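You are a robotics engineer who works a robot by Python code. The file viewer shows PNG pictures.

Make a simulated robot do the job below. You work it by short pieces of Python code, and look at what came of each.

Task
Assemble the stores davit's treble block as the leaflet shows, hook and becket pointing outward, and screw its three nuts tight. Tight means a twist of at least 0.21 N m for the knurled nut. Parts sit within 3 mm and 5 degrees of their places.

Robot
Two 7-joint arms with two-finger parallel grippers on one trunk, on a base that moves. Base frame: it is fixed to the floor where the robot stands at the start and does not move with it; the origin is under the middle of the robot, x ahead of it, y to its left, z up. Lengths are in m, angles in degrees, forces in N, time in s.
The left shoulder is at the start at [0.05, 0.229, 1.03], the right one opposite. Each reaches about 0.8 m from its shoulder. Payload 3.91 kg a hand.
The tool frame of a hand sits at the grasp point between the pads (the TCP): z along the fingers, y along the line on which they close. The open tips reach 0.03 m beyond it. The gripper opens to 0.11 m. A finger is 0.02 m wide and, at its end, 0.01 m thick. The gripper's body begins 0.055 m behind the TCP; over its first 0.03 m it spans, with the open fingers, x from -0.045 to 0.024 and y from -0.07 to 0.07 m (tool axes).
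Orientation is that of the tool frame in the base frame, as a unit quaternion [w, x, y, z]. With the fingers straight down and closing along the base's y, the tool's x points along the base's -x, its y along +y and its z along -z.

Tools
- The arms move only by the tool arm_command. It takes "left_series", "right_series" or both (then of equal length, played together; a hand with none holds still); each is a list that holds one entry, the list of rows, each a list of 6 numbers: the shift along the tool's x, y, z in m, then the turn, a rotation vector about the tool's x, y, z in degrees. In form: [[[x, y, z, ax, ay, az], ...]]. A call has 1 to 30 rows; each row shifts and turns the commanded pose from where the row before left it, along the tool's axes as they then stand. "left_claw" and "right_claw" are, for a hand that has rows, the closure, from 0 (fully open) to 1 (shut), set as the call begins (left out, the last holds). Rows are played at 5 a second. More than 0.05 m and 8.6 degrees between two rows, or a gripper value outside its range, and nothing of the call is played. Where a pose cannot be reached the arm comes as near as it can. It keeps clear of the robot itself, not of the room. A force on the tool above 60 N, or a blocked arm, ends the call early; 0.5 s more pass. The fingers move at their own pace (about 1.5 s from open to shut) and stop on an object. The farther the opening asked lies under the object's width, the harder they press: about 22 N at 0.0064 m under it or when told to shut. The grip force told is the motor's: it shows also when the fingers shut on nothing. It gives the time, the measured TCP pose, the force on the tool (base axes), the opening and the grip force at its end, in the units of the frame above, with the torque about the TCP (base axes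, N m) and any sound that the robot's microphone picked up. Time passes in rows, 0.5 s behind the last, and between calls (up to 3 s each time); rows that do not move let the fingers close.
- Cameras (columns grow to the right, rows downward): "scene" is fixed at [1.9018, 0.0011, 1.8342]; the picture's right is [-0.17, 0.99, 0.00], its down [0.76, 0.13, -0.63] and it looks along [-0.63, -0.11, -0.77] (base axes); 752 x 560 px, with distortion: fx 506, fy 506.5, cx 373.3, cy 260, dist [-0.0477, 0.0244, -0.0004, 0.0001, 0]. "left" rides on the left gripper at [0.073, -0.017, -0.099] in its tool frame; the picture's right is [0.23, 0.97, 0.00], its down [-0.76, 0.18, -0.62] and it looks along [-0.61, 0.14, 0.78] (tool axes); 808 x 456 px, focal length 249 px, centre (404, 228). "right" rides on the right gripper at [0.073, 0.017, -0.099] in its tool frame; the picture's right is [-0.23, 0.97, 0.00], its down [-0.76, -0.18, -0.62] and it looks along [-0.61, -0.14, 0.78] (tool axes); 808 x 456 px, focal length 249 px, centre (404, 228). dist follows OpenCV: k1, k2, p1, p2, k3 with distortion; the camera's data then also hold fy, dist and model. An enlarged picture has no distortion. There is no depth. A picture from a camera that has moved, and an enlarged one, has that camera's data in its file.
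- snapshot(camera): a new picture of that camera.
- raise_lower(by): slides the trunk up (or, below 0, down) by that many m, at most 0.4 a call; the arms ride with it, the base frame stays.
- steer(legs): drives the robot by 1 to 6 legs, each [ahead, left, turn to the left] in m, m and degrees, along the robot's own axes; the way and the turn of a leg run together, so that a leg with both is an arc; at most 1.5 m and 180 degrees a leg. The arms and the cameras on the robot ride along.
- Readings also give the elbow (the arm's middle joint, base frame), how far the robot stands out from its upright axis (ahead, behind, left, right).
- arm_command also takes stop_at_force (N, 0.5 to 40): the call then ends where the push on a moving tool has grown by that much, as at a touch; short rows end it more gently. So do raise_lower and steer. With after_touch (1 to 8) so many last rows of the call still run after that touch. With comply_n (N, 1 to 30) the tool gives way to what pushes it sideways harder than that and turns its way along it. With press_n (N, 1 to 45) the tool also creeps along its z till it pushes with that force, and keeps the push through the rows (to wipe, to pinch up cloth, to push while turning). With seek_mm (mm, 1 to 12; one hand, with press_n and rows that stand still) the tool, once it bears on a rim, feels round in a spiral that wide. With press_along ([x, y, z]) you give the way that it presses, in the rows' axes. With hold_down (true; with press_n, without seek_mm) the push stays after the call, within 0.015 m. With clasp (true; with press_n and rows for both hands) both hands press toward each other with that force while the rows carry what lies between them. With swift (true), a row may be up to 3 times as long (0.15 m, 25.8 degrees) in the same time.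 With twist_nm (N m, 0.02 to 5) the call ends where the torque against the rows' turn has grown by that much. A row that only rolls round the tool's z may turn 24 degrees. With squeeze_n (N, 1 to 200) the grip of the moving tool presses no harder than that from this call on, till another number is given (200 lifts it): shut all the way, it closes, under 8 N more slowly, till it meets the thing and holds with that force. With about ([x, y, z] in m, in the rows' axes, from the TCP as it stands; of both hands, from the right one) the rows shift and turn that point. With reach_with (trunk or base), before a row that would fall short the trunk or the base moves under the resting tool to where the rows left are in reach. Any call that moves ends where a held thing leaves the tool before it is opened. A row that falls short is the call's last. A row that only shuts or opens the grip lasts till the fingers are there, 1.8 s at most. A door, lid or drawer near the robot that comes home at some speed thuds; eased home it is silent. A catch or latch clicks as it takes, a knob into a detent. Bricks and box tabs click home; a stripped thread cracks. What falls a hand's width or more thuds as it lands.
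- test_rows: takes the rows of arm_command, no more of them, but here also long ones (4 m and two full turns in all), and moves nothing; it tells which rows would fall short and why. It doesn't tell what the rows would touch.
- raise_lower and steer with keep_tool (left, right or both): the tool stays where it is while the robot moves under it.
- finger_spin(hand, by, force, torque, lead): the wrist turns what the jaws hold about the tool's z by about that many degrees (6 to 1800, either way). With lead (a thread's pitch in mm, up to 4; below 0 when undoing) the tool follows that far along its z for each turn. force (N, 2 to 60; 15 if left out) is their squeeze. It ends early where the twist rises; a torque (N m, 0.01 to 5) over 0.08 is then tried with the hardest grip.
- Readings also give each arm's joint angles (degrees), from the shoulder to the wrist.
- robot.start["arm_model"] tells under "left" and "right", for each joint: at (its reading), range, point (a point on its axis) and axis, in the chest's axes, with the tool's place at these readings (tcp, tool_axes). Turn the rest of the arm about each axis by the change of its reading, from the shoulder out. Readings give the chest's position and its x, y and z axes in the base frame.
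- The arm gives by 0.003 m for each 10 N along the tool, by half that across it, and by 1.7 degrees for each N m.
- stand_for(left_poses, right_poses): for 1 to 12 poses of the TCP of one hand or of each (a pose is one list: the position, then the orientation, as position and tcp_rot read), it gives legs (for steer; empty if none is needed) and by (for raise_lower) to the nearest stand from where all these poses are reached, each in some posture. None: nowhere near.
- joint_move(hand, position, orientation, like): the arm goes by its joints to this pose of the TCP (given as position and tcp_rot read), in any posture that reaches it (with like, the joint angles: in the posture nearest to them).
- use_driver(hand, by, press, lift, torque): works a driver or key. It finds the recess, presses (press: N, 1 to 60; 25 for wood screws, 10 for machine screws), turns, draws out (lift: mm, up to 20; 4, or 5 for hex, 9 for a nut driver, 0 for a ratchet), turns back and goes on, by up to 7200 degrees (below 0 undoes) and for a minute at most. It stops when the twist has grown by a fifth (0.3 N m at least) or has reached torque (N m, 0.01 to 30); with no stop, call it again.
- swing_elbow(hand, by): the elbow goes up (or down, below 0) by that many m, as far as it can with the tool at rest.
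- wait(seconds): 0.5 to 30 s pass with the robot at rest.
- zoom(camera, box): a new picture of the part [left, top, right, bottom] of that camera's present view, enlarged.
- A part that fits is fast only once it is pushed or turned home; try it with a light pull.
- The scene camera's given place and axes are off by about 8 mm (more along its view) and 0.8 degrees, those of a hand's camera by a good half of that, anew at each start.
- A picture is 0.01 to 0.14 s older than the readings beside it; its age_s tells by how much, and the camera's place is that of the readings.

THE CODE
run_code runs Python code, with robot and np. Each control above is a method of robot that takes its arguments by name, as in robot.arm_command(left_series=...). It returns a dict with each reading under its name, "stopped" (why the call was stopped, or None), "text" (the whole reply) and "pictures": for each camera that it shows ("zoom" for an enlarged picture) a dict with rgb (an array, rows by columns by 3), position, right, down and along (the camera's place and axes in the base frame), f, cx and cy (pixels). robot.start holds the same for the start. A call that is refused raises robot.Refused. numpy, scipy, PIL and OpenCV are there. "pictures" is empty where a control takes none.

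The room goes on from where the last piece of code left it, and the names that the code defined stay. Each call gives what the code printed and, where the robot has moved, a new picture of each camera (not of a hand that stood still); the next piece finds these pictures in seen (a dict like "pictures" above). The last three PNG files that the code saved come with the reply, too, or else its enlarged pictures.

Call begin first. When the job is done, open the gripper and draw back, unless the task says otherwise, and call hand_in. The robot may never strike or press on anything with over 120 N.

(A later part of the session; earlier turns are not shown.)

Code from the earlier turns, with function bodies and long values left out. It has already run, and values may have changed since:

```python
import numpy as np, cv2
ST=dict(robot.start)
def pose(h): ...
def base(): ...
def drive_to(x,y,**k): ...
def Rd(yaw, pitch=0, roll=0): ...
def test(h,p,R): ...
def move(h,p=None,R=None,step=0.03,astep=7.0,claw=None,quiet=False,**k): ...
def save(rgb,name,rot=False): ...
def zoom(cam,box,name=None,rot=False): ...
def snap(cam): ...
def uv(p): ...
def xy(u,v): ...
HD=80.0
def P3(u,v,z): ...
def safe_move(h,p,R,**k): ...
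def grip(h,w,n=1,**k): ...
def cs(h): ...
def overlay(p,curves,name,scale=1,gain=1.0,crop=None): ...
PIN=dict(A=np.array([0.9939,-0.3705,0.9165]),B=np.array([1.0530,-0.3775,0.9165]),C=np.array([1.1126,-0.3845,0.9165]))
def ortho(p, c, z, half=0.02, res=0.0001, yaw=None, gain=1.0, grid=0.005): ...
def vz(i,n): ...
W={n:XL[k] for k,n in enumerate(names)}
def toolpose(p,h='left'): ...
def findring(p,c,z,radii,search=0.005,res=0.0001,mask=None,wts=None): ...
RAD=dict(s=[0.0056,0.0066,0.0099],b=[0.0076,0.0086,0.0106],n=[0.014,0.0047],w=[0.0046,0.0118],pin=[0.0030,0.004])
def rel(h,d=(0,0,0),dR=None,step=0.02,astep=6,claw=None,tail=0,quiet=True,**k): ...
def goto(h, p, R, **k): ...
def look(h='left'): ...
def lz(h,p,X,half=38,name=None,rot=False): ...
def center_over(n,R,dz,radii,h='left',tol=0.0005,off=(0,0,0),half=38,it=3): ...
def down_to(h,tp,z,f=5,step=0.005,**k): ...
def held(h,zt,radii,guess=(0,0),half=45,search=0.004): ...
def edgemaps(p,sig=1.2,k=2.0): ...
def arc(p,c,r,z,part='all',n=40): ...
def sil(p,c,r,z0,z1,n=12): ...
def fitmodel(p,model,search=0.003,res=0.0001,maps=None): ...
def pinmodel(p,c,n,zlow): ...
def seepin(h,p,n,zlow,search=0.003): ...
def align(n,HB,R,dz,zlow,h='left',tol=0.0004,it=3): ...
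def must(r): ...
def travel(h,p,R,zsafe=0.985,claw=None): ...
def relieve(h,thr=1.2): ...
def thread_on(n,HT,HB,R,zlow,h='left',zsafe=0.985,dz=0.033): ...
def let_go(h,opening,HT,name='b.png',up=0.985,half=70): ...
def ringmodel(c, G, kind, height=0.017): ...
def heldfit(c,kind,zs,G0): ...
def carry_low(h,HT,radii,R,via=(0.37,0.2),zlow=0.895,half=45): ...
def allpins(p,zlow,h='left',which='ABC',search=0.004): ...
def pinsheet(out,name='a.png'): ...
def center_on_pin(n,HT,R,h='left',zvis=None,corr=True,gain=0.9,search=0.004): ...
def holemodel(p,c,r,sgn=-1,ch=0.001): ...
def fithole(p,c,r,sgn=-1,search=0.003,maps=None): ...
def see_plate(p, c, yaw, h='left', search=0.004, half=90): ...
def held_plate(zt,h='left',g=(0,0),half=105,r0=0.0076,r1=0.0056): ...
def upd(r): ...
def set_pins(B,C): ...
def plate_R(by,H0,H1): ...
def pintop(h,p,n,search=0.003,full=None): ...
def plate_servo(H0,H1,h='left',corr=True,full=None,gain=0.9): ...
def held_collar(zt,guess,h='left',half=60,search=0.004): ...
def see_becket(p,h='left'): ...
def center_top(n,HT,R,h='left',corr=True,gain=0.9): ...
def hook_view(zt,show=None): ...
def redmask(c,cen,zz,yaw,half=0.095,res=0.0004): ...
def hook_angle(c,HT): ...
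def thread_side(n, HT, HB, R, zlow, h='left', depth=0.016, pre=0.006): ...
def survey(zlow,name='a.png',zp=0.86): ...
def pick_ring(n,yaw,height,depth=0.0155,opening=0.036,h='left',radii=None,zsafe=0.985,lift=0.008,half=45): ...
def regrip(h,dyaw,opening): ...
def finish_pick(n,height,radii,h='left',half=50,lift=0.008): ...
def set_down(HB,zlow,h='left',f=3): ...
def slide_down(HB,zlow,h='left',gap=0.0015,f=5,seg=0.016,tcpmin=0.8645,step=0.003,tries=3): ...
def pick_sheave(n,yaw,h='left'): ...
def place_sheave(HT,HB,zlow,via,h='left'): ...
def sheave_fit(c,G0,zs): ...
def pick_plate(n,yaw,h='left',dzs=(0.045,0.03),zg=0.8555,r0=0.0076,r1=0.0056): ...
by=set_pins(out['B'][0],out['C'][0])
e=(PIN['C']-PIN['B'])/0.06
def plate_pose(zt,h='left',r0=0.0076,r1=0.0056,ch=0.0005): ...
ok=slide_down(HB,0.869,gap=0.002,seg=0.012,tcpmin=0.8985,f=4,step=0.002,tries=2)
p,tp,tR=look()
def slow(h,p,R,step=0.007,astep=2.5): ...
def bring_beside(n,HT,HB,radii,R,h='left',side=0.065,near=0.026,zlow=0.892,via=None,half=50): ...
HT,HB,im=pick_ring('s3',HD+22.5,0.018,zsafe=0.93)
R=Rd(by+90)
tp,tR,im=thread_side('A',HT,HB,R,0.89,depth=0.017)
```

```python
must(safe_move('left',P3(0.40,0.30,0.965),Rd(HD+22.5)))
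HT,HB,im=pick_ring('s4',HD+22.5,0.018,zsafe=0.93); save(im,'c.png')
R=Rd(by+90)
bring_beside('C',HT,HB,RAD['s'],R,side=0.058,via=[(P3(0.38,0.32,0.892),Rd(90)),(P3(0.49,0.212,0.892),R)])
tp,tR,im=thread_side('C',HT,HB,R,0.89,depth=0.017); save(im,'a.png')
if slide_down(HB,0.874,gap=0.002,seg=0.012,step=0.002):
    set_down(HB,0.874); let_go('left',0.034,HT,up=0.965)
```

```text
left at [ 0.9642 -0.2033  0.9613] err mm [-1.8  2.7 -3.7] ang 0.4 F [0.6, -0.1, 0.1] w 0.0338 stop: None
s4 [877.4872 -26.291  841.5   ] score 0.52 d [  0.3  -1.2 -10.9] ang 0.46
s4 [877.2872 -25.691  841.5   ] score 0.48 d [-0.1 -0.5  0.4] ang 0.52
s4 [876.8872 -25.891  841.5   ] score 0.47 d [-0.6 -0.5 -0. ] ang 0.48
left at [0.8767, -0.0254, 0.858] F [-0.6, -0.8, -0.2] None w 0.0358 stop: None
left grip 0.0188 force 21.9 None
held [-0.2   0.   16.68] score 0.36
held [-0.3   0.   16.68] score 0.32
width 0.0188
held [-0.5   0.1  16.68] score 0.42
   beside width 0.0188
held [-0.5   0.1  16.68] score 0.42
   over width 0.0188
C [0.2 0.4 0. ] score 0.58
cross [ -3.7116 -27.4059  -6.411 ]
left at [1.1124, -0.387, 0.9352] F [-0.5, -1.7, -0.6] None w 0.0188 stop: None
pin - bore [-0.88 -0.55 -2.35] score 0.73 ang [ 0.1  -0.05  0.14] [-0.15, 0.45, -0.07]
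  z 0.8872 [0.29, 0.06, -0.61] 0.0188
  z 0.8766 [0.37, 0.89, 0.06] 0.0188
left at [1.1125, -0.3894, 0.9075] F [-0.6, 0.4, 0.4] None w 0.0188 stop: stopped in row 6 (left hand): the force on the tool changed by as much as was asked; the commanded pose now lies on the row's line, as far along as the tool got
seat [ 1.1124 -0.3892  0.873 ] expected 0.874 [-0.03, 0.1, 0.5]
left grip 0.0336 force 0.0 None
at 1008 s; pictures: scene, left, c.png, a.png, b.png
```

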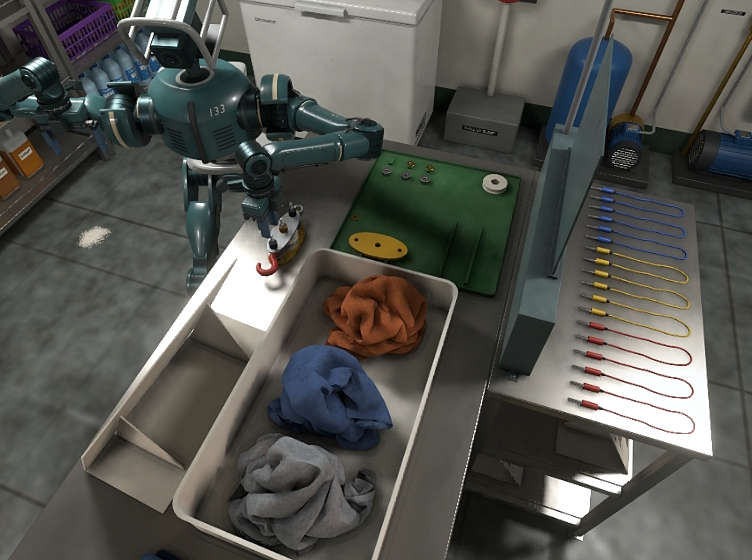

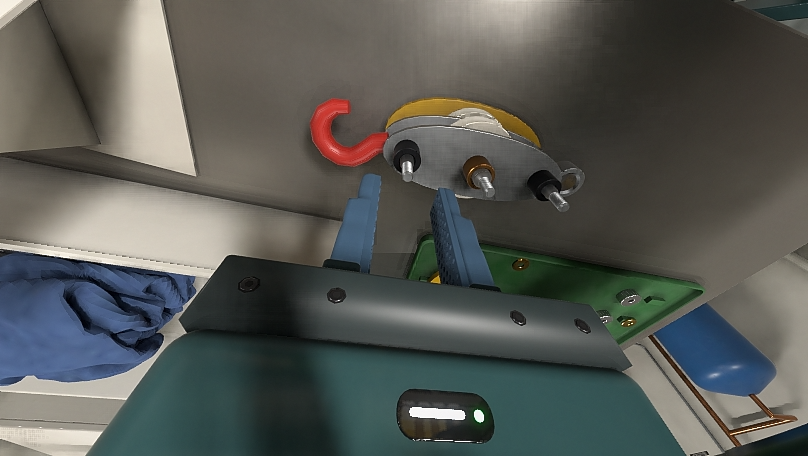

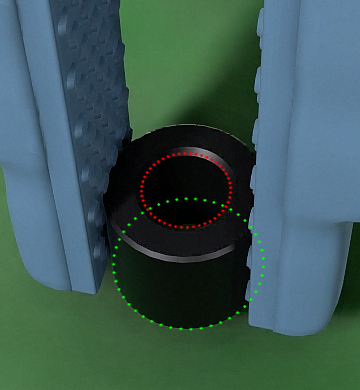

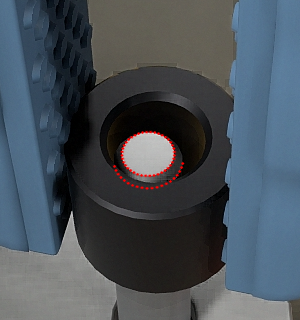

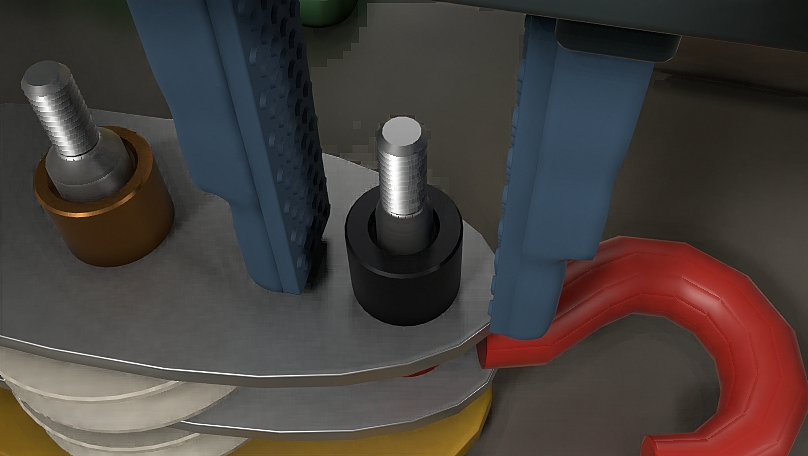

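```python
must(safe_move('left',P3(0.40,0.33,0.965),Rd(HD+45),claw=1-0.084/0.11))
must(safe_move('left',P3(0.16,0.50,0.93),Rd(HD+45)))
r=drive_to(*xy(0.195,-0.203),keep_tool='left'); print(uv(base()),base()[2])
for dz in (0.056,0.014): print(test('left',W['h3']+[0,0,dz],Rd(HD+45))[:300])
```

```text
left at [ 0.9703 -0.1781  0.9617] err mm [-0.9 -1.6 -3.3] ang 0.3 F [0.5, 0.2, -0.6] w 0.0839 stop: None
left at [0.7637 0.0333 0.9305] err mm [-0.7  0.7  0.5] ang 0.1 F [-0.5, 0.2, -1.0] w 0.0839 stop: None
drive [ 0.7308 -0.672  12.1   ] stopped in leg 1: the robot was blocked (the scanner: something stands in the base's way); the commanded pose is now the measured one
[ 0.2493 -0.1997] 12.1
every row is in reach
every row is in reach
at 1015 s; pictures: scene, right, left
```

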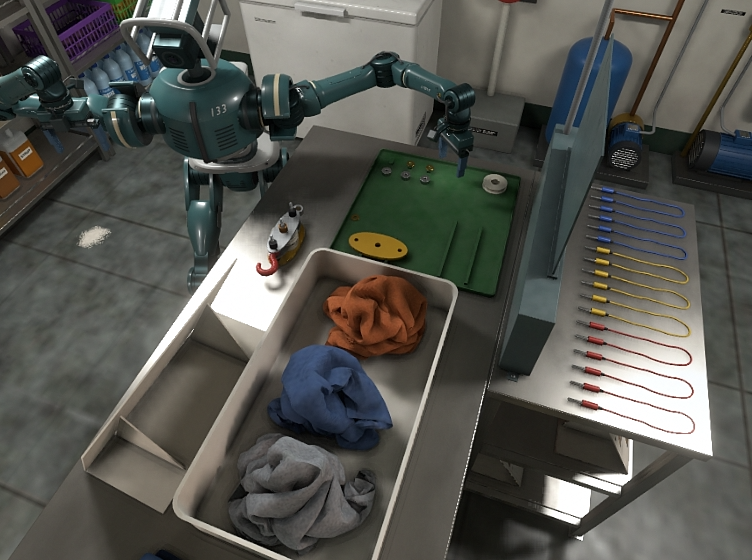

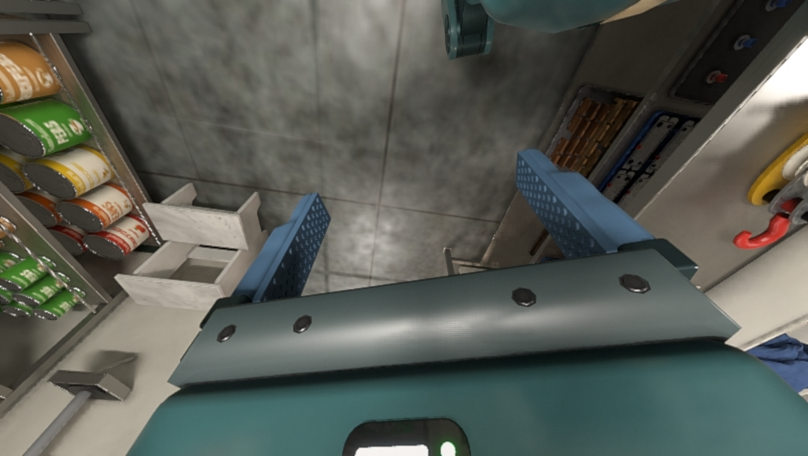

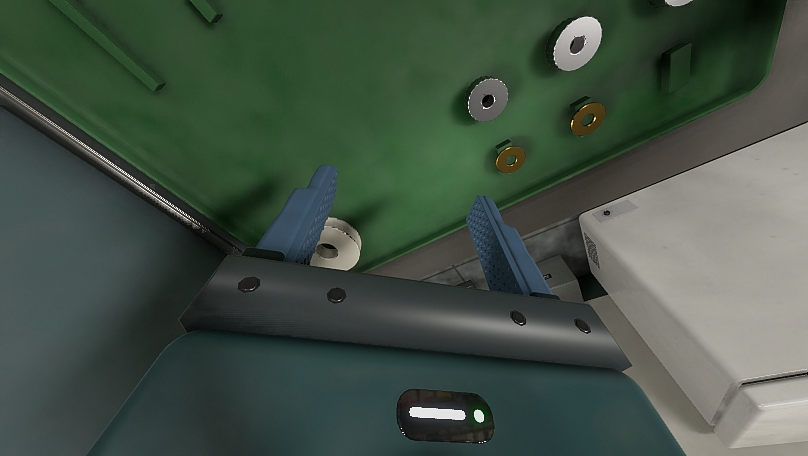

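```python
HT,HB=pick_sheave('h3',HD+45); print(ST['left_grip_width'],ST['left_joint angles'])
save(snap('left')['rgb'][60:330,250:570],'a.png')
```

```text
left at [0.7444 0.1677 0.8942] err mm [ 1.9  0.2 -1.8] ang 0.1 F [0.0, 0.3, 0.4] w 0.0839 stop: None
[84.3, 83.2, -40.9, 18.0, -132.2, 101.6, -137.1]
h3 [741.9776 168.9745 840.    ] score 0.58 d [-1.8  1.8 -8.9] ang 0.15
h3 [741.3776 169.1745 840.    ] score 0.56 d [ 0.1  0.5 -0.1] ang 0.17
h3 [741.8776 168.9745 840.    ] score 0.60 d [ 1.9  0.2 -1.4] ang 0.07
left at [0.7429, 0.1696, 0.8538] F [0.4, 0.2, -0.1] None w 0.0839 stop: stopped in row 14 (left hand): the force on the tool changed by as much as was asked; the commanded pose now lies on the row's line, as far along as the tool got
left grip 0.0675 force 21.7 None
held [ 0.3 -0.4 14.5] score 0.54
held [ 0.3 -0.4 14.5] score 0.53
0.0675 [69.9, 84.4, -40.3, 18.1, -118.7, 96.9, -136.0]
at 1031 s; pictures: scene, left, a.png
```

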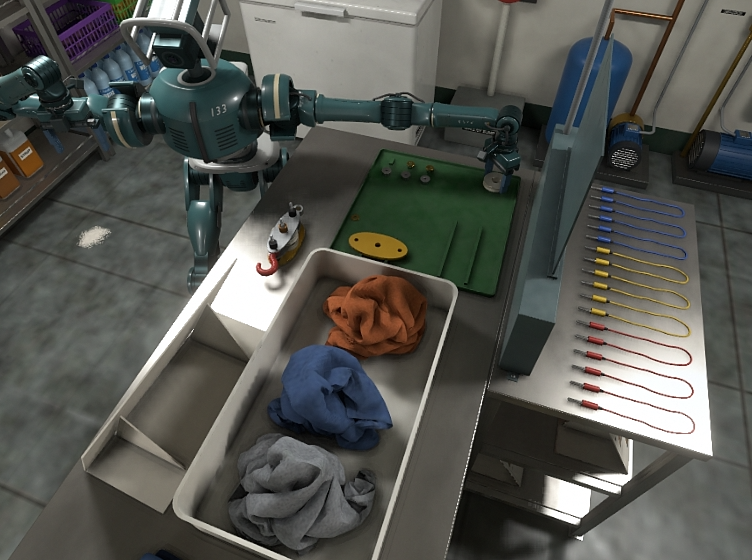

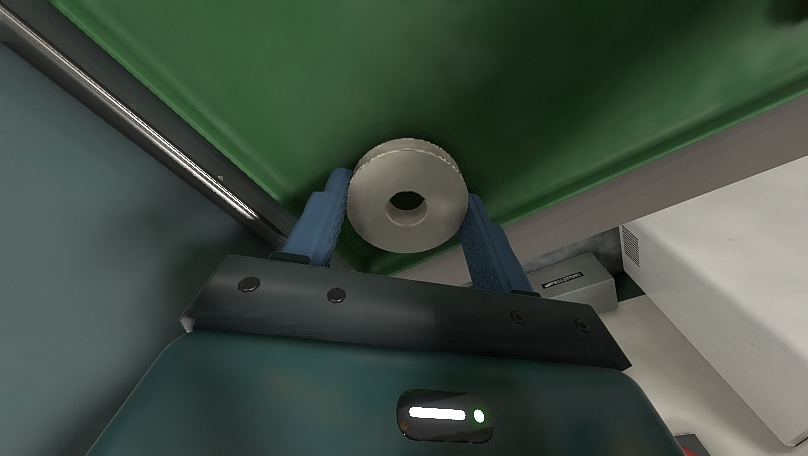

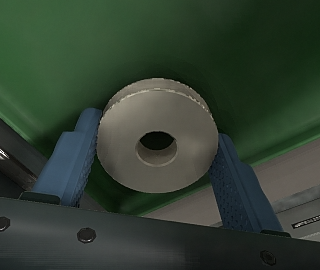

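```python
slow('left',P3(0.17,0.58,0.875),Rd(HD+45)); print(ST['left_elbow'],ST['left_joint angles'])
slow('left',P3(0.26,0.52,0.892),Rd(HD+50)); print(ST['left_elbow'],ST['left_joint angles'])
if ST['left_elbow'][2]<0.98: raise Exception('elbow low')
slow('left',P3(0.38,0.38,0.892),Rd(140)); print(ST['left_elbow'],ST['left_joint angles'])
if ST['left_elbow'][2]<0.98: raise Exception('elbow low')
R=place_sheave(HT,HB,0.874,[])
ok=slide_down(HB,0.874,gap=0.002,f=4,step=0.0015,seg=0.011,tries=2); print(ok)
p,tp,tR=look(); z=lz('left',p,tp+tR.apply(HT),80,'a.png',True)
```

```text
[0.6354, -0.1507, 1.0776] [44.0, 104.7, -55.6, 58.1, -75.7, 86.8, -110.6]
[0.6321, -0.1496, 1.0824] [42.3, 105.7, -47.2, 78.5, -77.8, 88.8, -84.7]
[0.659, -0.1378, 1.0587] [42.2, 97.6, -36.7, 108.4, -83.2, 93.6, -38.5]
held [ 1.7 -1.3 14.5] score 0.44
   beside width 0.0669
Traceback (most recent call last):
  File "code113", line 7, in <module>
    R=place_sheave(HT,HB,0.874,[])
  File "code98", line 4, in place_sheave
    bring_beside('B',HT,HB,RAD['h'],R,side=0.085,near=0.0,via=via,half=80)
    ~~~~~~~~~~~~^^^^^^^^^^^^^^^^^^^^^^^^^^^^^^^^^^^^^^^^^^^^^^^^^^^^^^^^^^
  File "code108", line 15, in bring_beside
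    q=PIN[n]+nv*side; slow(h,[q[0],q[1],zlow],R); chk('beside')
                                                  ~~~^^^^^^^^^^
  File "code108", line 11, in chk
    if np.linalg.norm(H2-HT)>0.0009: raise Exception('moved in the fingers')
                                     ^^^^^^^^^^^^^^^^^^^^^^^^^^^^^^^^^^^^^^^
Exception: moved in the fingers
at 1050 s; pictures: scene, left, 1786_zoom.png
```

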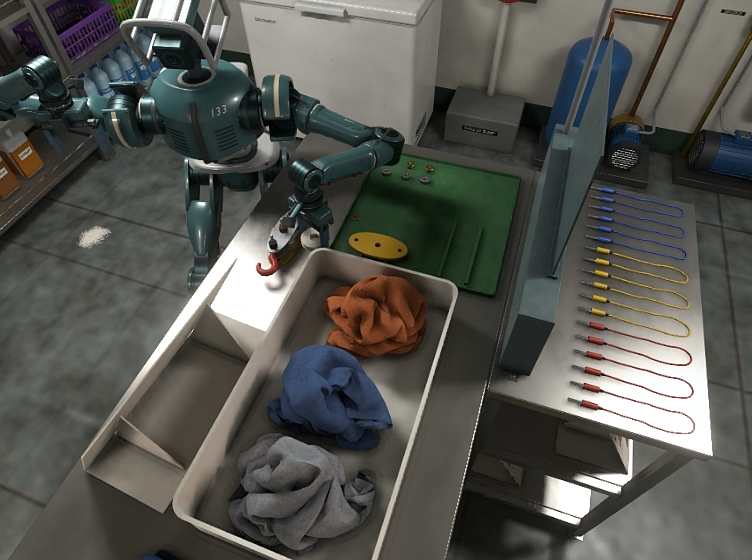

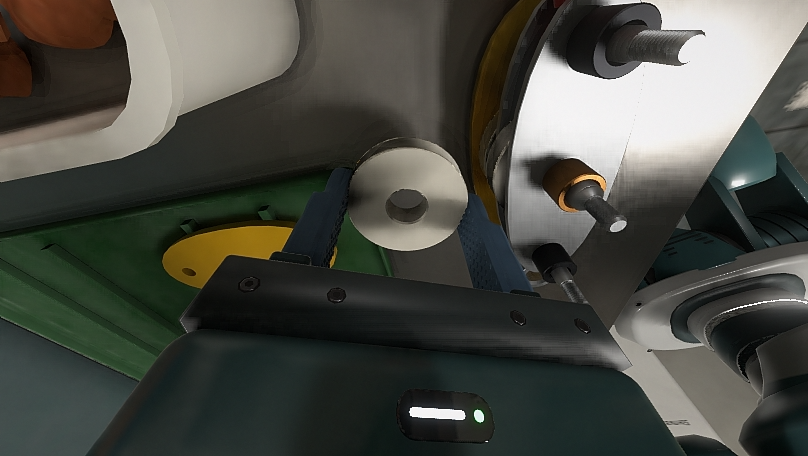

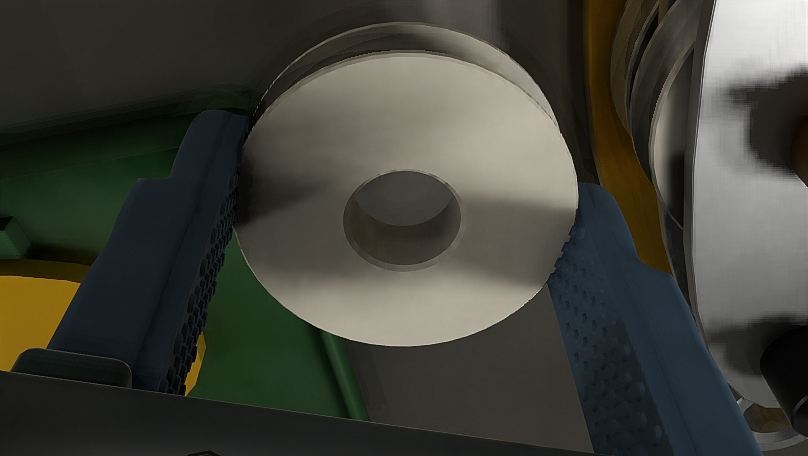

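```python
HT2,c=held('left',HT[2],RAD['h'],half=80)
G,d,cv=sheave_fit(c,HT2,np.arange(0.014,0.0205,0.0005))
HT=G; HB=HT+[0,0,0.016]
R=place_sheave(HT,HB,0.874,[])
ok=slide_down(HB,0.874,gap=0.002,f=4,step=0.0015,seg=0.011,tries=2); print(ok)
p,tp,tR=look(); z=lz('left',p,tp+tR.apply(HT),80,'a.png',True)
```

```text
held [ 1.7 -1.3 14.5] score 0.45
[ 2.5 -0.5 14. ] 0.5; [ 1.7 -0.5 14.5] 0.56; [ 1.3 -0.5 15. ] 0.65; [ 0.8 -0.4 15.5] 0.69; [ 0.6 -0.5 16. ] 0.73; [ 0.4 -0.4 16.5] 0.74; [-0.  -0.3 17. ] 0.74; [-0.4 -0.1 17.5] 0.74; [-0.7 -0.  18. ] 0.72; [-0.9  0.1 18.5] 0.68; [-1.2  0.  19. ] 0.61; [-2.2  0.1 19.5] 0.58; [-2.6  0.2 20. ] 0.56; 
best [ 0.3928 -0.3677 16.5   ] bore bottom offset [ 0.6 -0.1  0. ] 0.572241928021779
held [ 0.39 -0.67 16.5 ] score 0.51
   beside width 0.0669
held [ 0.49 -0.67 16.5 ] score 0.56
   over width 0.0669
C (np.float64(377.0), np.float64(81.0)) [-0.2 -1.5  0. ] score 0.79
d [ 0.9622  0.2481 -9.1267]
pin - bore [ 0.23 -0.2   5.09] score 0.70 ang [-0.   -0.25  0.1 ] [0.03, 0.07, -0.9]
pin - bore [-0.56  0.97  4.46] score 0.76 ang [-0.16  0.33  0.04] [0.21, 0.11, -0.65]
  z 0.8844 [0.42, -0.08, -0.78] 0.0669
  z 0.8763 [0.03, 0.21, -0.49] 0.0669
True
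at 1069 s; pictures: scene, left, a.png
```

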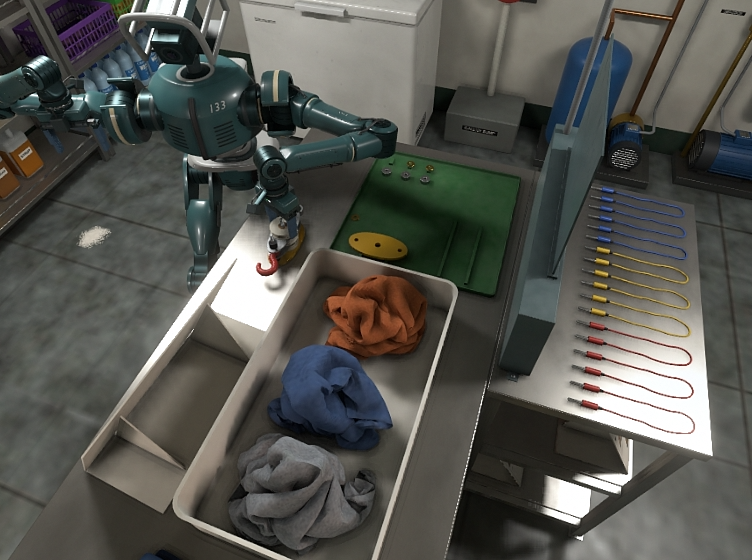

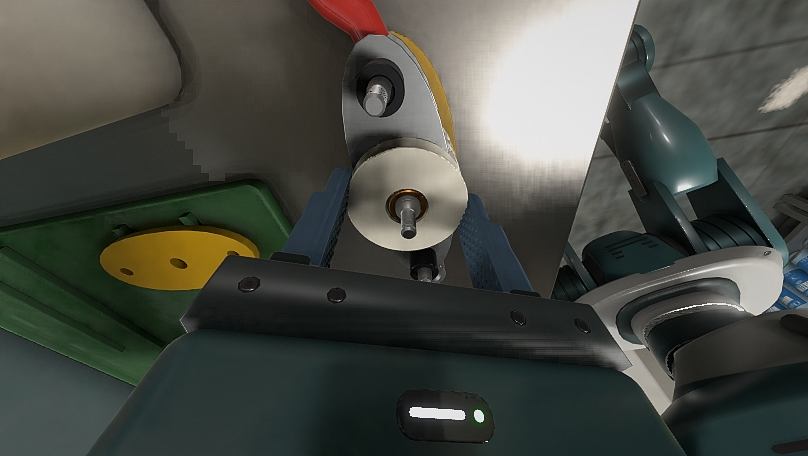

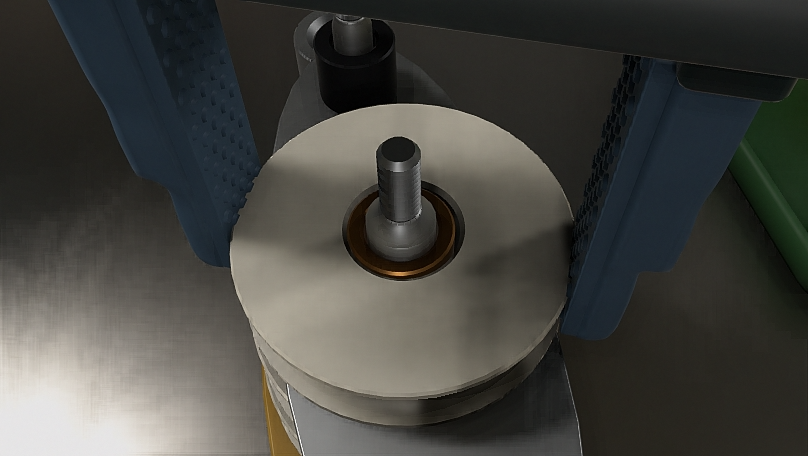

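```python
z=let_go('left',0.084,HT,'a.png',half=80,up=0.965)
must(safe_move('left',P3(0.456,0.33,0.965),Rd(100),claw=1-0.09/0.11))
must(safe_move('left',W['ye']+[0,0,0.06],Rd(HD))); print(ST['left_joint angles'],ST['left_elbow'])
p,tp,tR=look(); X,yy,z=see_plate(p,W['ye'],80.3,search=0.006); W['ye']=X; print(uv(X))
z=lz('left',p,X,120)
save(ortho(z,X,0.832,(0.08,0.085),0.00025,yaw=80,gain=1.6),'b.png')
fw=np.array([np.cos(np.radians(yy)),np.sin(np.radians(yy)),0])
z=lz('left',p,X-fw*0.03,70)
save(np.hstack([ortho(z,X,X[2],0.015,gain=1.5),ortho(z,X-fw*0.06,X[2],0.015,gain=1.5)]),'c.png')
```

```text
left grip 0.0845 force 0.0 None
left at [ 1.0267 -0.1865  0.9635] err mm [ 0.3 -0.3 -1.5] ang 0.5 F [-0.2, 0.7, 0.1] w 0.0901 stop: None
left at [ 1.0353 -0.1342  0.902 ] err mm [-0.3 -0.2  2. ] ang 0.5 F [0.3, 0.3, -0.1] w 0.0901 stop: None
[90.7, 80.0, -80.3, 96.7, -88.5, 100.6, -95.2] [0.7397, -0.1283, 1.0427]
plate [1036.6 -133.3  840. ] yaw 80.19 dist 59.92 scores 0.74 0.63
[0.4569 0.3839]
at 1077 s; pictures: scene, left, a.png, b.png, c.png
```

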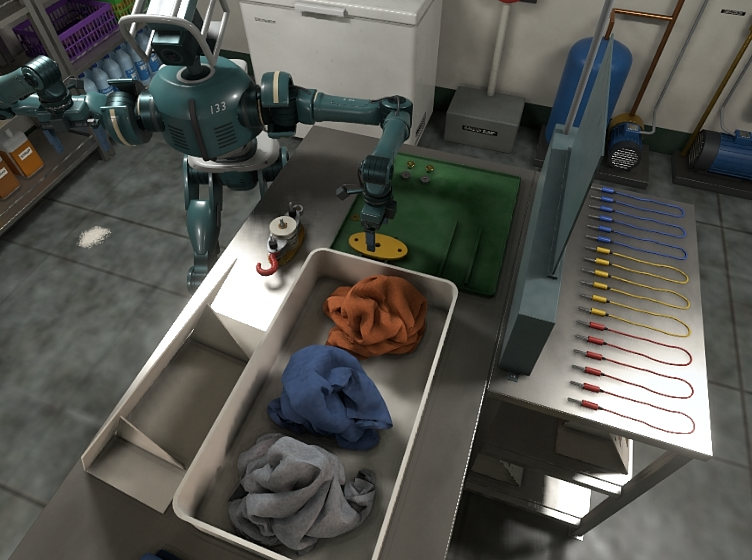

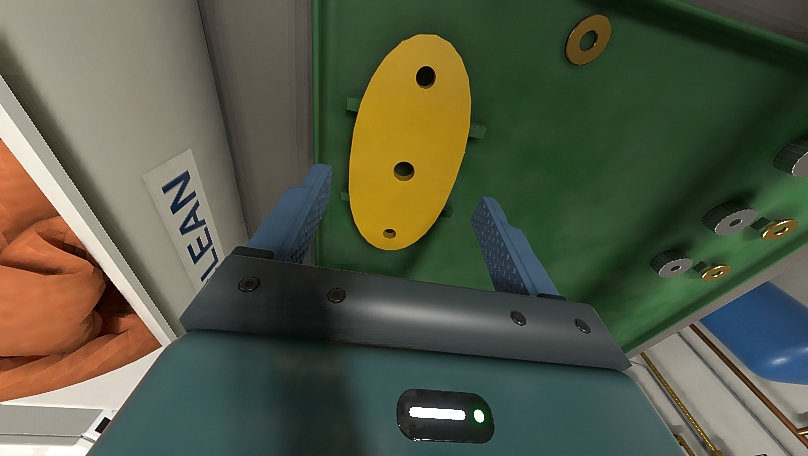

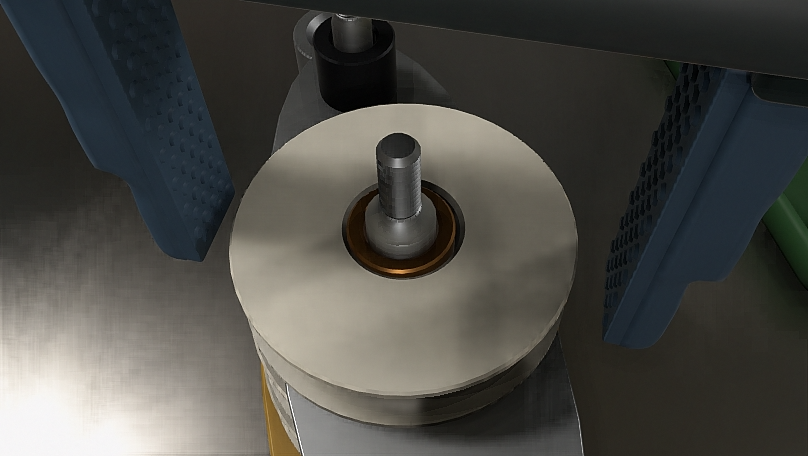

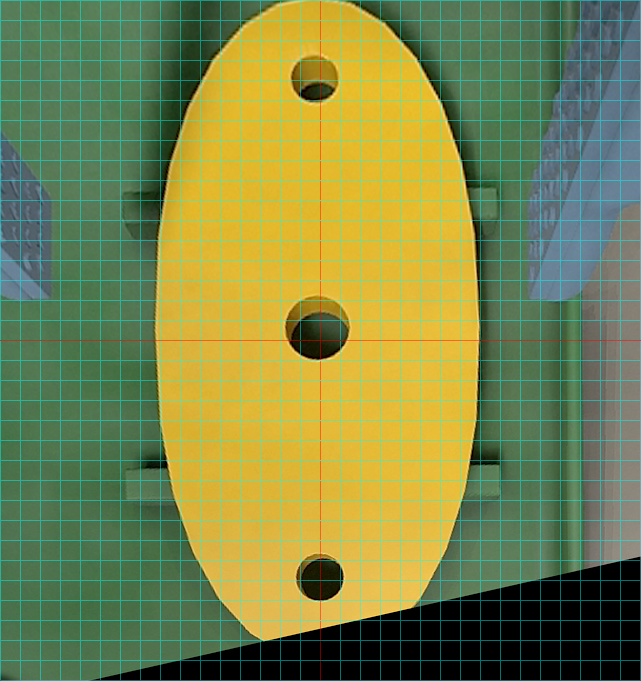

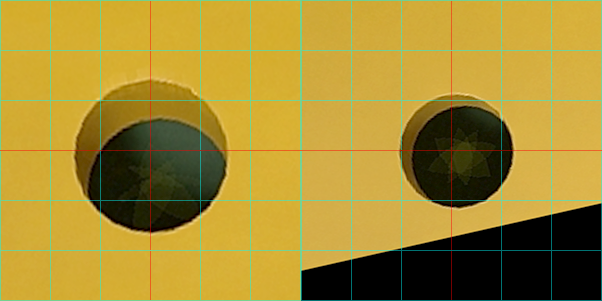

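```python
def holemodel(p,c,r,sgn=-1,ch=0.001):
    return [arc(p,c,r+0.00005,c[2],'all',70)]
H0,H1,im=pick_plate('ye',yy); zt=H0[2]
must(rel('left',(0,0,0.022),step=0.007))
slow('left',P3(0.40,0.33,0.886),Rd(120)); H0b,H1b,im=held_plate(zt)
slow('left',P3(0.42,0.28,0.886),Rd(172)); H0b,H1b,im=held_plate(zt); save(im,'b.png')
if np.linalg.norm(H0b-H0)>0.001 or np.linalg.norm(H1b-H1)>0.001: raise Exception('moved')
must(rel('left',(0,0,0.075),step=0.007))
vB=uv(PIN['B'])
slow('left',P3(vB[0]-0.01,vB[1]+0.095,0.961),Rd(172))
H0b,H1b,im=held_plate(zt); save(im,'b.png')
p,tp,tR=look(); out=allpins(p,0.893,which='BC'); pinsheet(out); print(ST['left_joint angles'],ST['left_grip_width'])
```

```text
plate [1036.6 -134.   840. ] yaw 80.58 dist 59.42 scores 0.93 0.94
plate [1035.8 -134.9  840. ] yaw 80.62 dist 58.98 scores 0.93 0.94
plate [1036.  -133.8  840. ] yaw 80.68 dist 59.18 scores 0.92 0.94
off [ -0.2352   1.1906 -30.5439]
left at [1.0354, -0.1333, 0.8552] F [0.0, -0.1, -0.5] None w 0.0901 stop: None
left grip 0.0776 force 22.1 None
held plate [-0.2  -0.2  15.33] [59.2  -0.   15.33] dist 59.40 ang 0.19 scores 0.92 0.94
weight [ 0.07  0.08 -6.26] 0.0776
held plate [-0.2  -0.3  15.33] [59.2  -0.   15.33] dist 59.40 ang 0.29 scores 0.91 0.93
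held plate [-0.2  -0.2  15.33] [59.2   0.1  15.33] dist 59.40 ang 0.29 scores 0.91 0.94
held plate [-0.2  -0.3  15.33] [59.2  -0.   15.33] dist 59.40 ang 0.29 scores 0.83 0.95
held plate [ 3.1  -1.1  15.33] [59.9   0.4  15.33] dist 56.82 ang 1.51 scores 0.84 0.89
B (np.float64(542.0), np.float64(205.0)) [1.9 0.7 0. ] score 0.62
C (np.float64(605.0), np.float64(116.0)) [1.  1.8 0. ] score 0.61
[92.0, 65.3, -69.4, 109.9, -81.0, 110.5, 26.4] 0.0778
at 1106 s; pictures: scene, left, b.png, a.png
```

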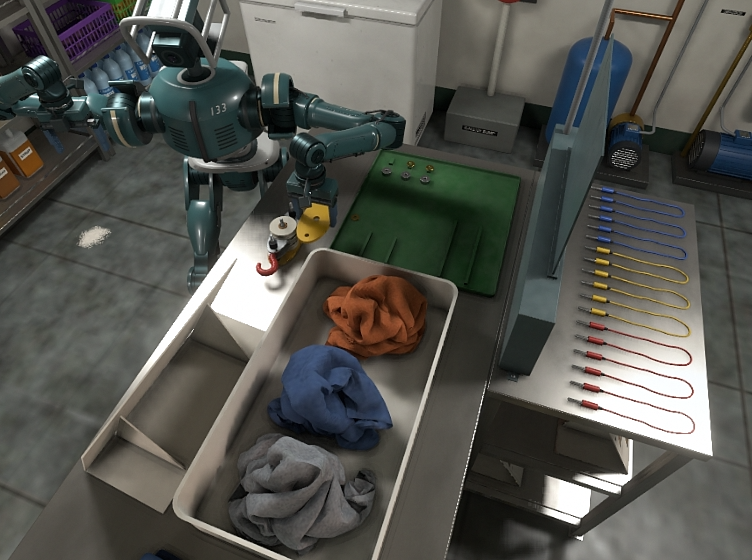

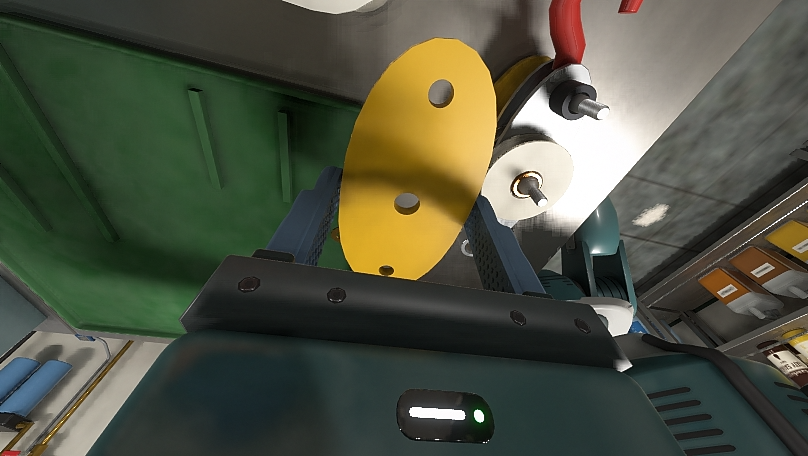

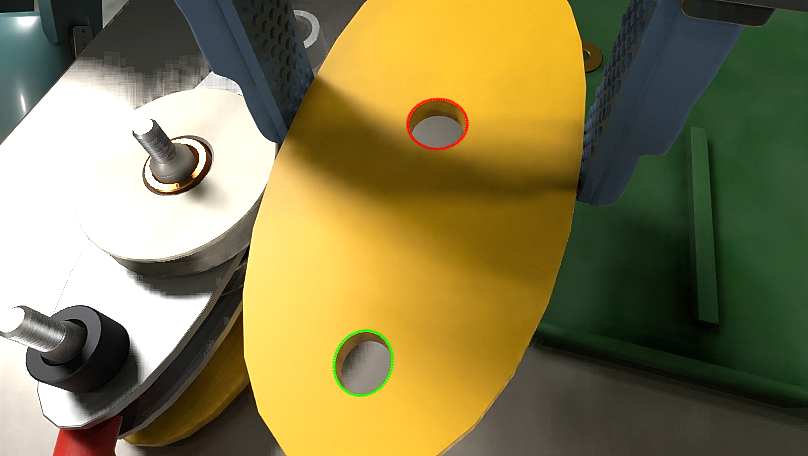

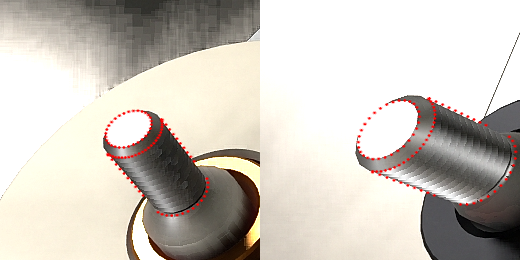

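```python
by=set_pins(out['B'][0],out['C'][0]); e=(PIN['C']-PIN['B'])/0.06
H0,H1,im=plate_pose(0.021,ch=0.00005)
R=plate_R(by,H0,H1)
p,tp,tR=look(); tgt=PIN['B']-R.apply(H0); d=tgt-tp; print(d*1000,'underside above tips',-d[2]-0.008)
must(rel('left',(d[0],d[1],0),R*tR.inv(),step=0.006))
H0n,H1n,im=plate_pose(H0[2],ch=0.00005); save(im,'b.png')
if np.linalg.norm(H0n-H0)>0.002: raise Exception('moved')
H0,H1=0.5*(H0+H0n),0.5*(H1+H1n); R=plate_R(by,H0,H1); tgt=PIN['B']-R.apply(H0)
must(goto('left',tgt+[0,0,0.0115],R,step=0.004,stop_at_force=3))
p,tp,tR=look(); print((tgt-tp)*1000)
X,s,z,Xm=pintop('left',p,'C'); print((X-(tp+tR.apply(H1)))*1000,s); overlay(z,[Xm],'a.png')
```

```text
base yaw -8.09 BC 59.59 [ 1.0532 -0.3787  0.9165]
hole [59.2  1.4 21. ] 0.92; hole [-0.2 -0.2 21. ] 0.89; hole [-59.4  -1.8  21. ] 0.9; 
plate centre [-0.9 -0.  22.1] yaw 1.51 droop(near end down) -0.20 res 0.0
[ -6.3298 -96.0794 -21.549 ] underside above tips 0.01354901809099341
hole [59.   1.6 22.1] 0.88; hole [-1.  -0.  22.1] 0.89; hole [-60.6  -1.6  22.1] 0.9; 
plate centre [-0.9 -0.  22. ] yaw 1.46 droop(near end down) -0.39 res 0.01
[  0.1562   1.5159 -12.6946]
[ -1.6654  -1.3188 -12.8316] 0.8179559672668419
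at 1114 s; pictures: scene, left, b.png, a.png
```

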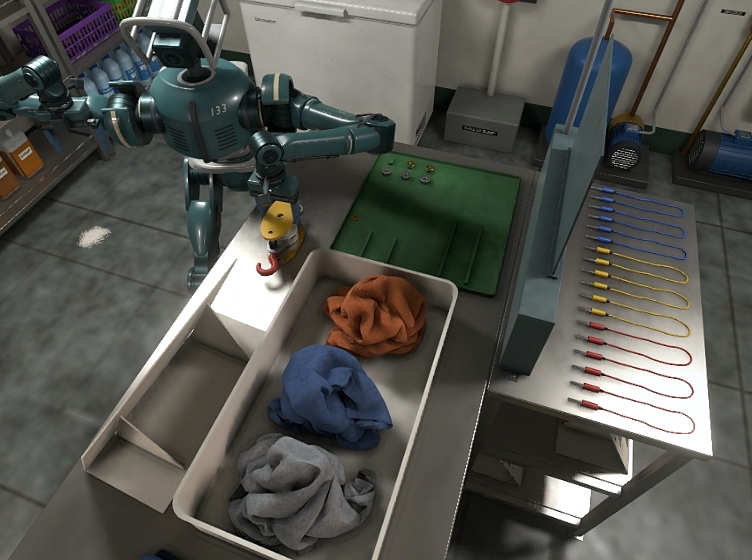

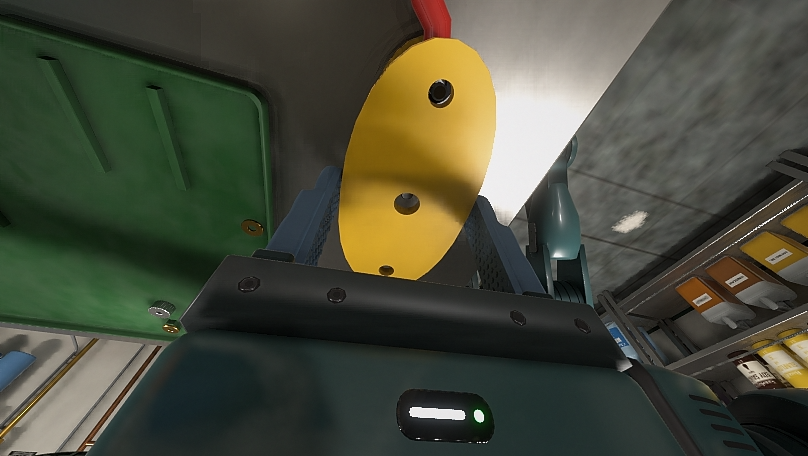

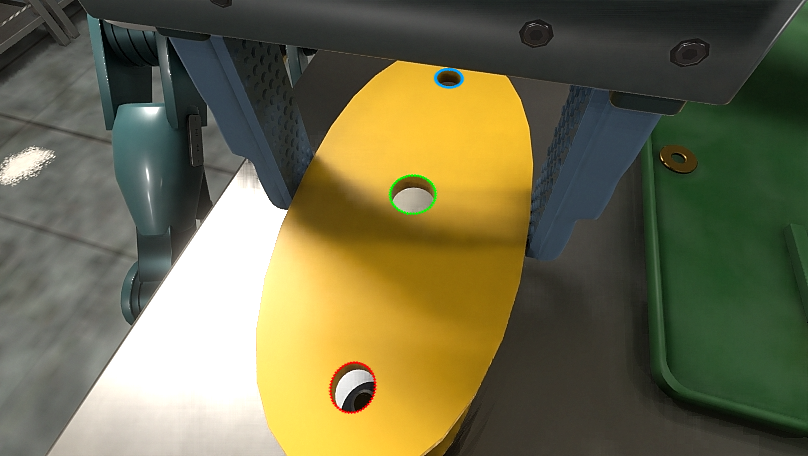

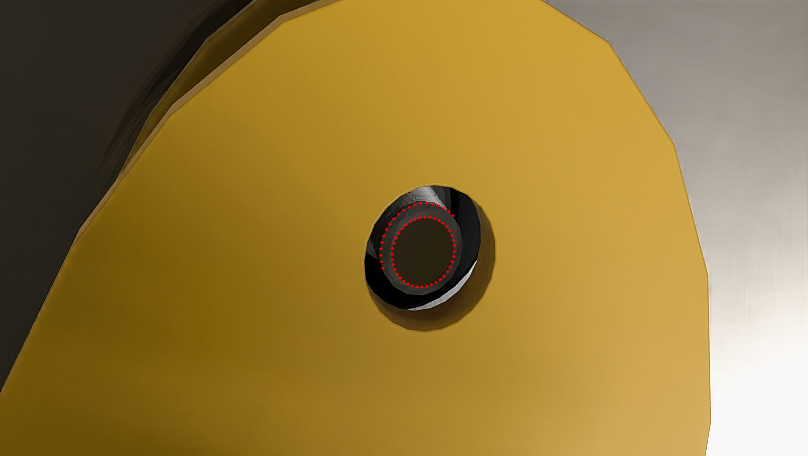

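```python
d=X-(tp+tR.apply(H1)); must(rel('left',(d[0]*.9,d[1]*.9,-0.002),R*tR.inv()))
p,tp,tR=look(); X,s,z,Xm=pintop('left',p,'C'); d=X-(tp+tR.apply(H1)); print(d*1000,s)
sh=X-PIN['C']
for n in 'ABC': PIN[n]=PIN[n]+sh
must(rel('left',(d[0]*.8,d[1]*.8,0)))
must(rel('left',(0,0,d[2]+0.001),step=0.0015,stop_at_force=3,quiet=False))
tp,tR,out=plate_servo(H0,H1)
must(rel('left',(0,0,-0.006),step=0.0015,stop_at_force=3,quiet=False))
tp,tR,out=plate_servo(H0,H1); pinsheet(out)
HB=H0+[0,0,0.008]
ok=slide_down(HB,0.892,gap=0.002,seg=0.012,f=4,step=0.001,tries=2)
p,tp,tR=look(); print(ok,tp,tp+tR.apply(HB),ST['left_mean force'])
zs=zoom('scene',[250,200,330,280],'b.png')
```

```text
[-0.5195  0.4661 -9.8093] 0.6375456370405174
left at [1.0528, -0.3807, 0.9388] F [0.6, 0.7, -5.7] None w 0.0778 stop: None
dB [0.46 0.91 0.17] dC [ 0.2   0.97 -0.03] yaw 0.02 tilt [ 0.26 -0.15  0.  ] scores 0.83 0.84 [-0.17, -0.05, -5.86]
base yaw -8.33 BC 59.73 [ 1.0521 -0.38    0.9165]
left at [1.051, -0.3799, 0.9348] F [-0.2, 0.3, -5.2] None w 0.0778 stop: None
dB [ 1.03 -0.43  4.05] dC [ 0.83 -0.32  3.93] yaw 0.08 tilt [-0.22 -0.15 -0.  ] scores 0.74 0.84 [0.17, 0.08, -5.9]
base yaw -8.26 BC 59.79 [ 1.0521 -0.38    0.9165]
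  z 0.8916 [0.19, -1.09, -6.13] 0.0778
True [ 1.0539 -0.3791  0.9218] [ 1.053  -0.3791  0.8917] [-0.43, -0.9, -6.09]
at 1124 s; pictures: scene, left, a.png, b.png
```

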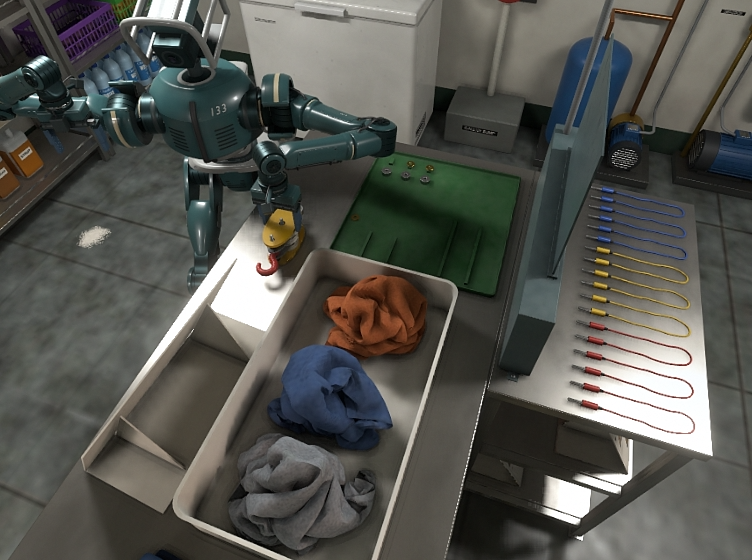

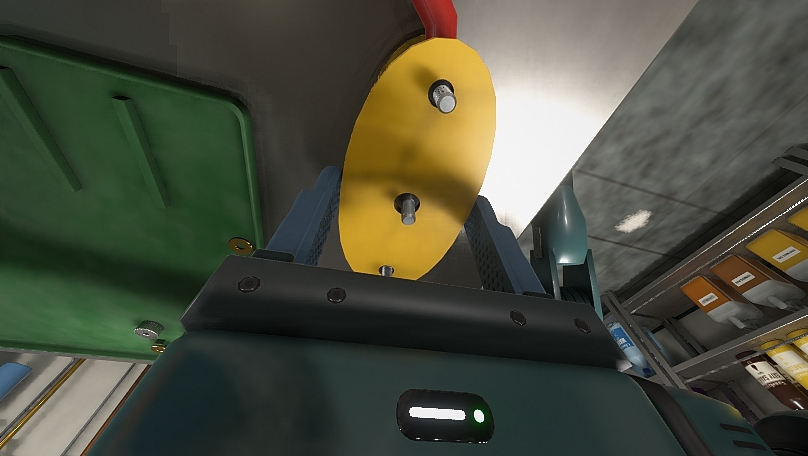

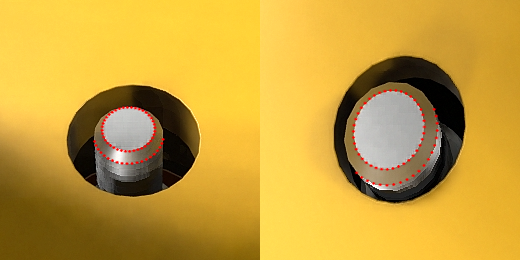

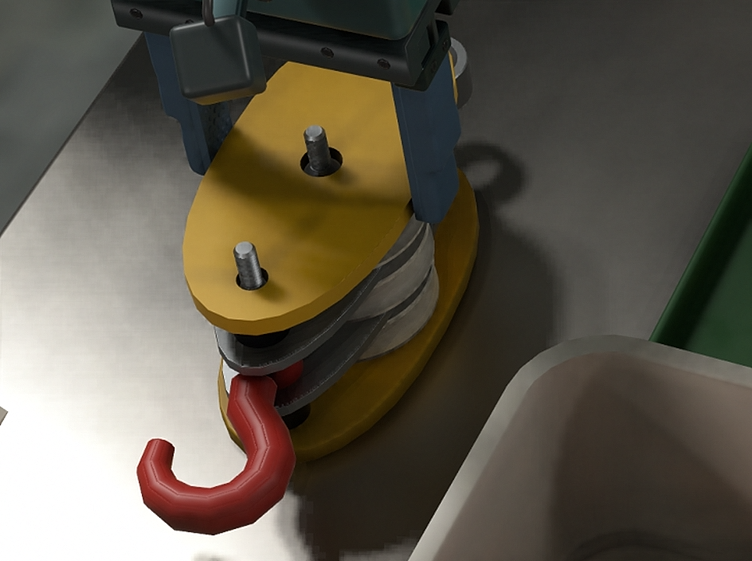

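```python
print(ST.keys())
print(pose('left'))
print(HB,H0,H1)
```

```text
dict_keys(['stopped', 'text', 'clock', 'left_position', 'left_tcp_rot', 'left_wrist_force', 'left_ft_torque', 'left_grip_width', 'left_grip_force', 'left_joint angles', 'left_elbow', 'right_position', 'right_tcp_rot', 'right_wrist_force', 'right_ft_torque', 'right_grip_width', 'right_grip_force', 'right_joint angles', 'right_elbow', 'trunk travel left (down, up)', 'robot x, y, heading', 'stands out', 'chest position', 'chest axes', 'pictures', 'arm_model', "right joints allow a turn about the tool's z of", 'left_mean force', 'right_mean force', "left joints allow a turn about the tool's z of", 'right hand out of reach, approached as far as the arm can', 'heard', 'stopped in row 12 (left hand)', 'stopped in row 14 (left hand)', 'cut short', 'left hand out of reach, approached as far as the arm can', 'stopped in row 6 (left hand)', 'stopped in row 24 (left hand)', 'stopped in row 4 (left hand)', 'stopped in row 19 (left hand)', 'stopped in row 7 (left hand)', 'stopped in row 3 (left hand)', 'stopped in row 5 (left hand)', 'stops so far', 'stopped in leg 1'])
(array([ 1.0536, -0.3792,  0.9216]), Rotation.from_matrix(array([[ 0.9933, -0.1158, -0.0022],
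                            [-0.1158, -0.9933, -0.0039],
                            [-0.0018,  0.0041, -1.    ]])))
[-0.0009 -0.      0.03  ] [-0.0009 -0.      0.022 ] [0.0591 0.0015 0.0217]
at 1124 s; pictures: none, as the robot has not moved
```

```python
import inspect
r=robot.wait(seconds=0.6); upd(r); print(ST['left_mean force'],ST['left_ft_torque'],pose('left')[0])
```

```text
[-0.41, -1.55, -6.23] [-0.06, -0.03, 0.08] [ 1.0536 -0.3792  0.9217]
at 1124 s; pictures: scene
```

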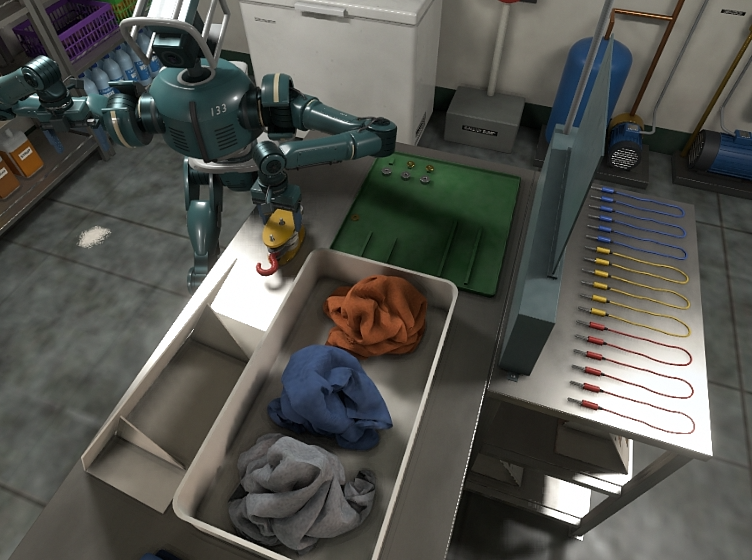

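```python
r=rel('left',(0,0,-0.005),step=0.001,stop_at_force=5,quiet=False); print(r['stopped'])
upd(robot.wait(seconds=0.6))
p,tp,tR=look('left'); print('underside',tp+tR.apply(HB),ST['left_mean force'],ST['left_ft_torque'])
```

```text
left at [1.0526, -0.3801, 0.9201] F [-0.7, 0.5, -6.0] None w 0.0778 stop: stopped in row 6 (left hand): the force on the tool changed by as much as was asked; the commanded pose now lies on the row's line, as far along as the tool got
stopped in row 6 (left hand): the force on the tool changed by as much as was asked; the commanded pose now lies on the row's line, as far along as the tool got
underside [ 1.053  -0.38    0.8905] [-0.27, 0.06, -5.56] [-0.02, -0.01, 0.04]
at 1128 s; pictures: scene
```

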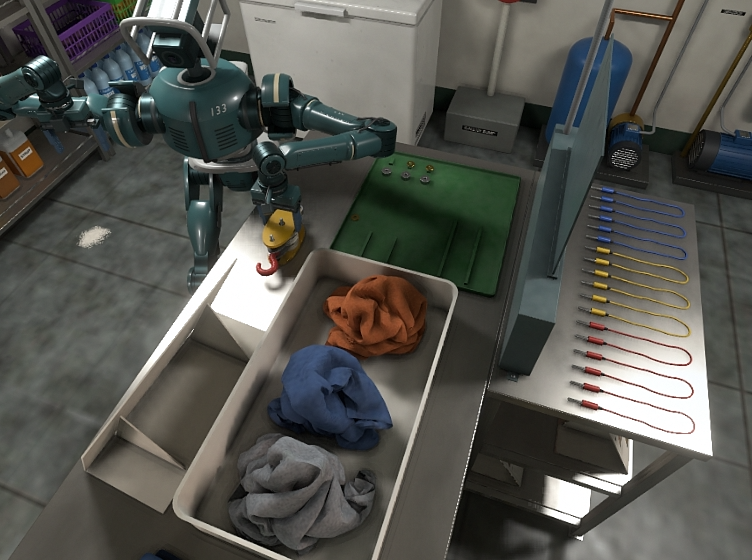

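```python
grip('left',0.094)
upd(robot.wait(seconds=0.6)); print(ST['left_mean force'])
p,tp,tR=look('left')
must(rel('left',(0,0,0.985-tp[2]),step=0.01,stop_at_force=8))
p,tp,tR=look('left')
z=lz('left',p,PIN['B']-[0,0,0.02],130,'a.png',True)
zoom('scene',[250,200,330,280],'b.png')
print(ST['left_mean force'],ST['left_wrist_force'])
```

```text
left grip 0.0936 force 0.1 None
[0.05, 0.14, -0.02]
[0.35, -0.26, -0.39] [-0.8, -0.1, 1.8]
at 1133 s; pictures: scene, left, a.png, b.png
```

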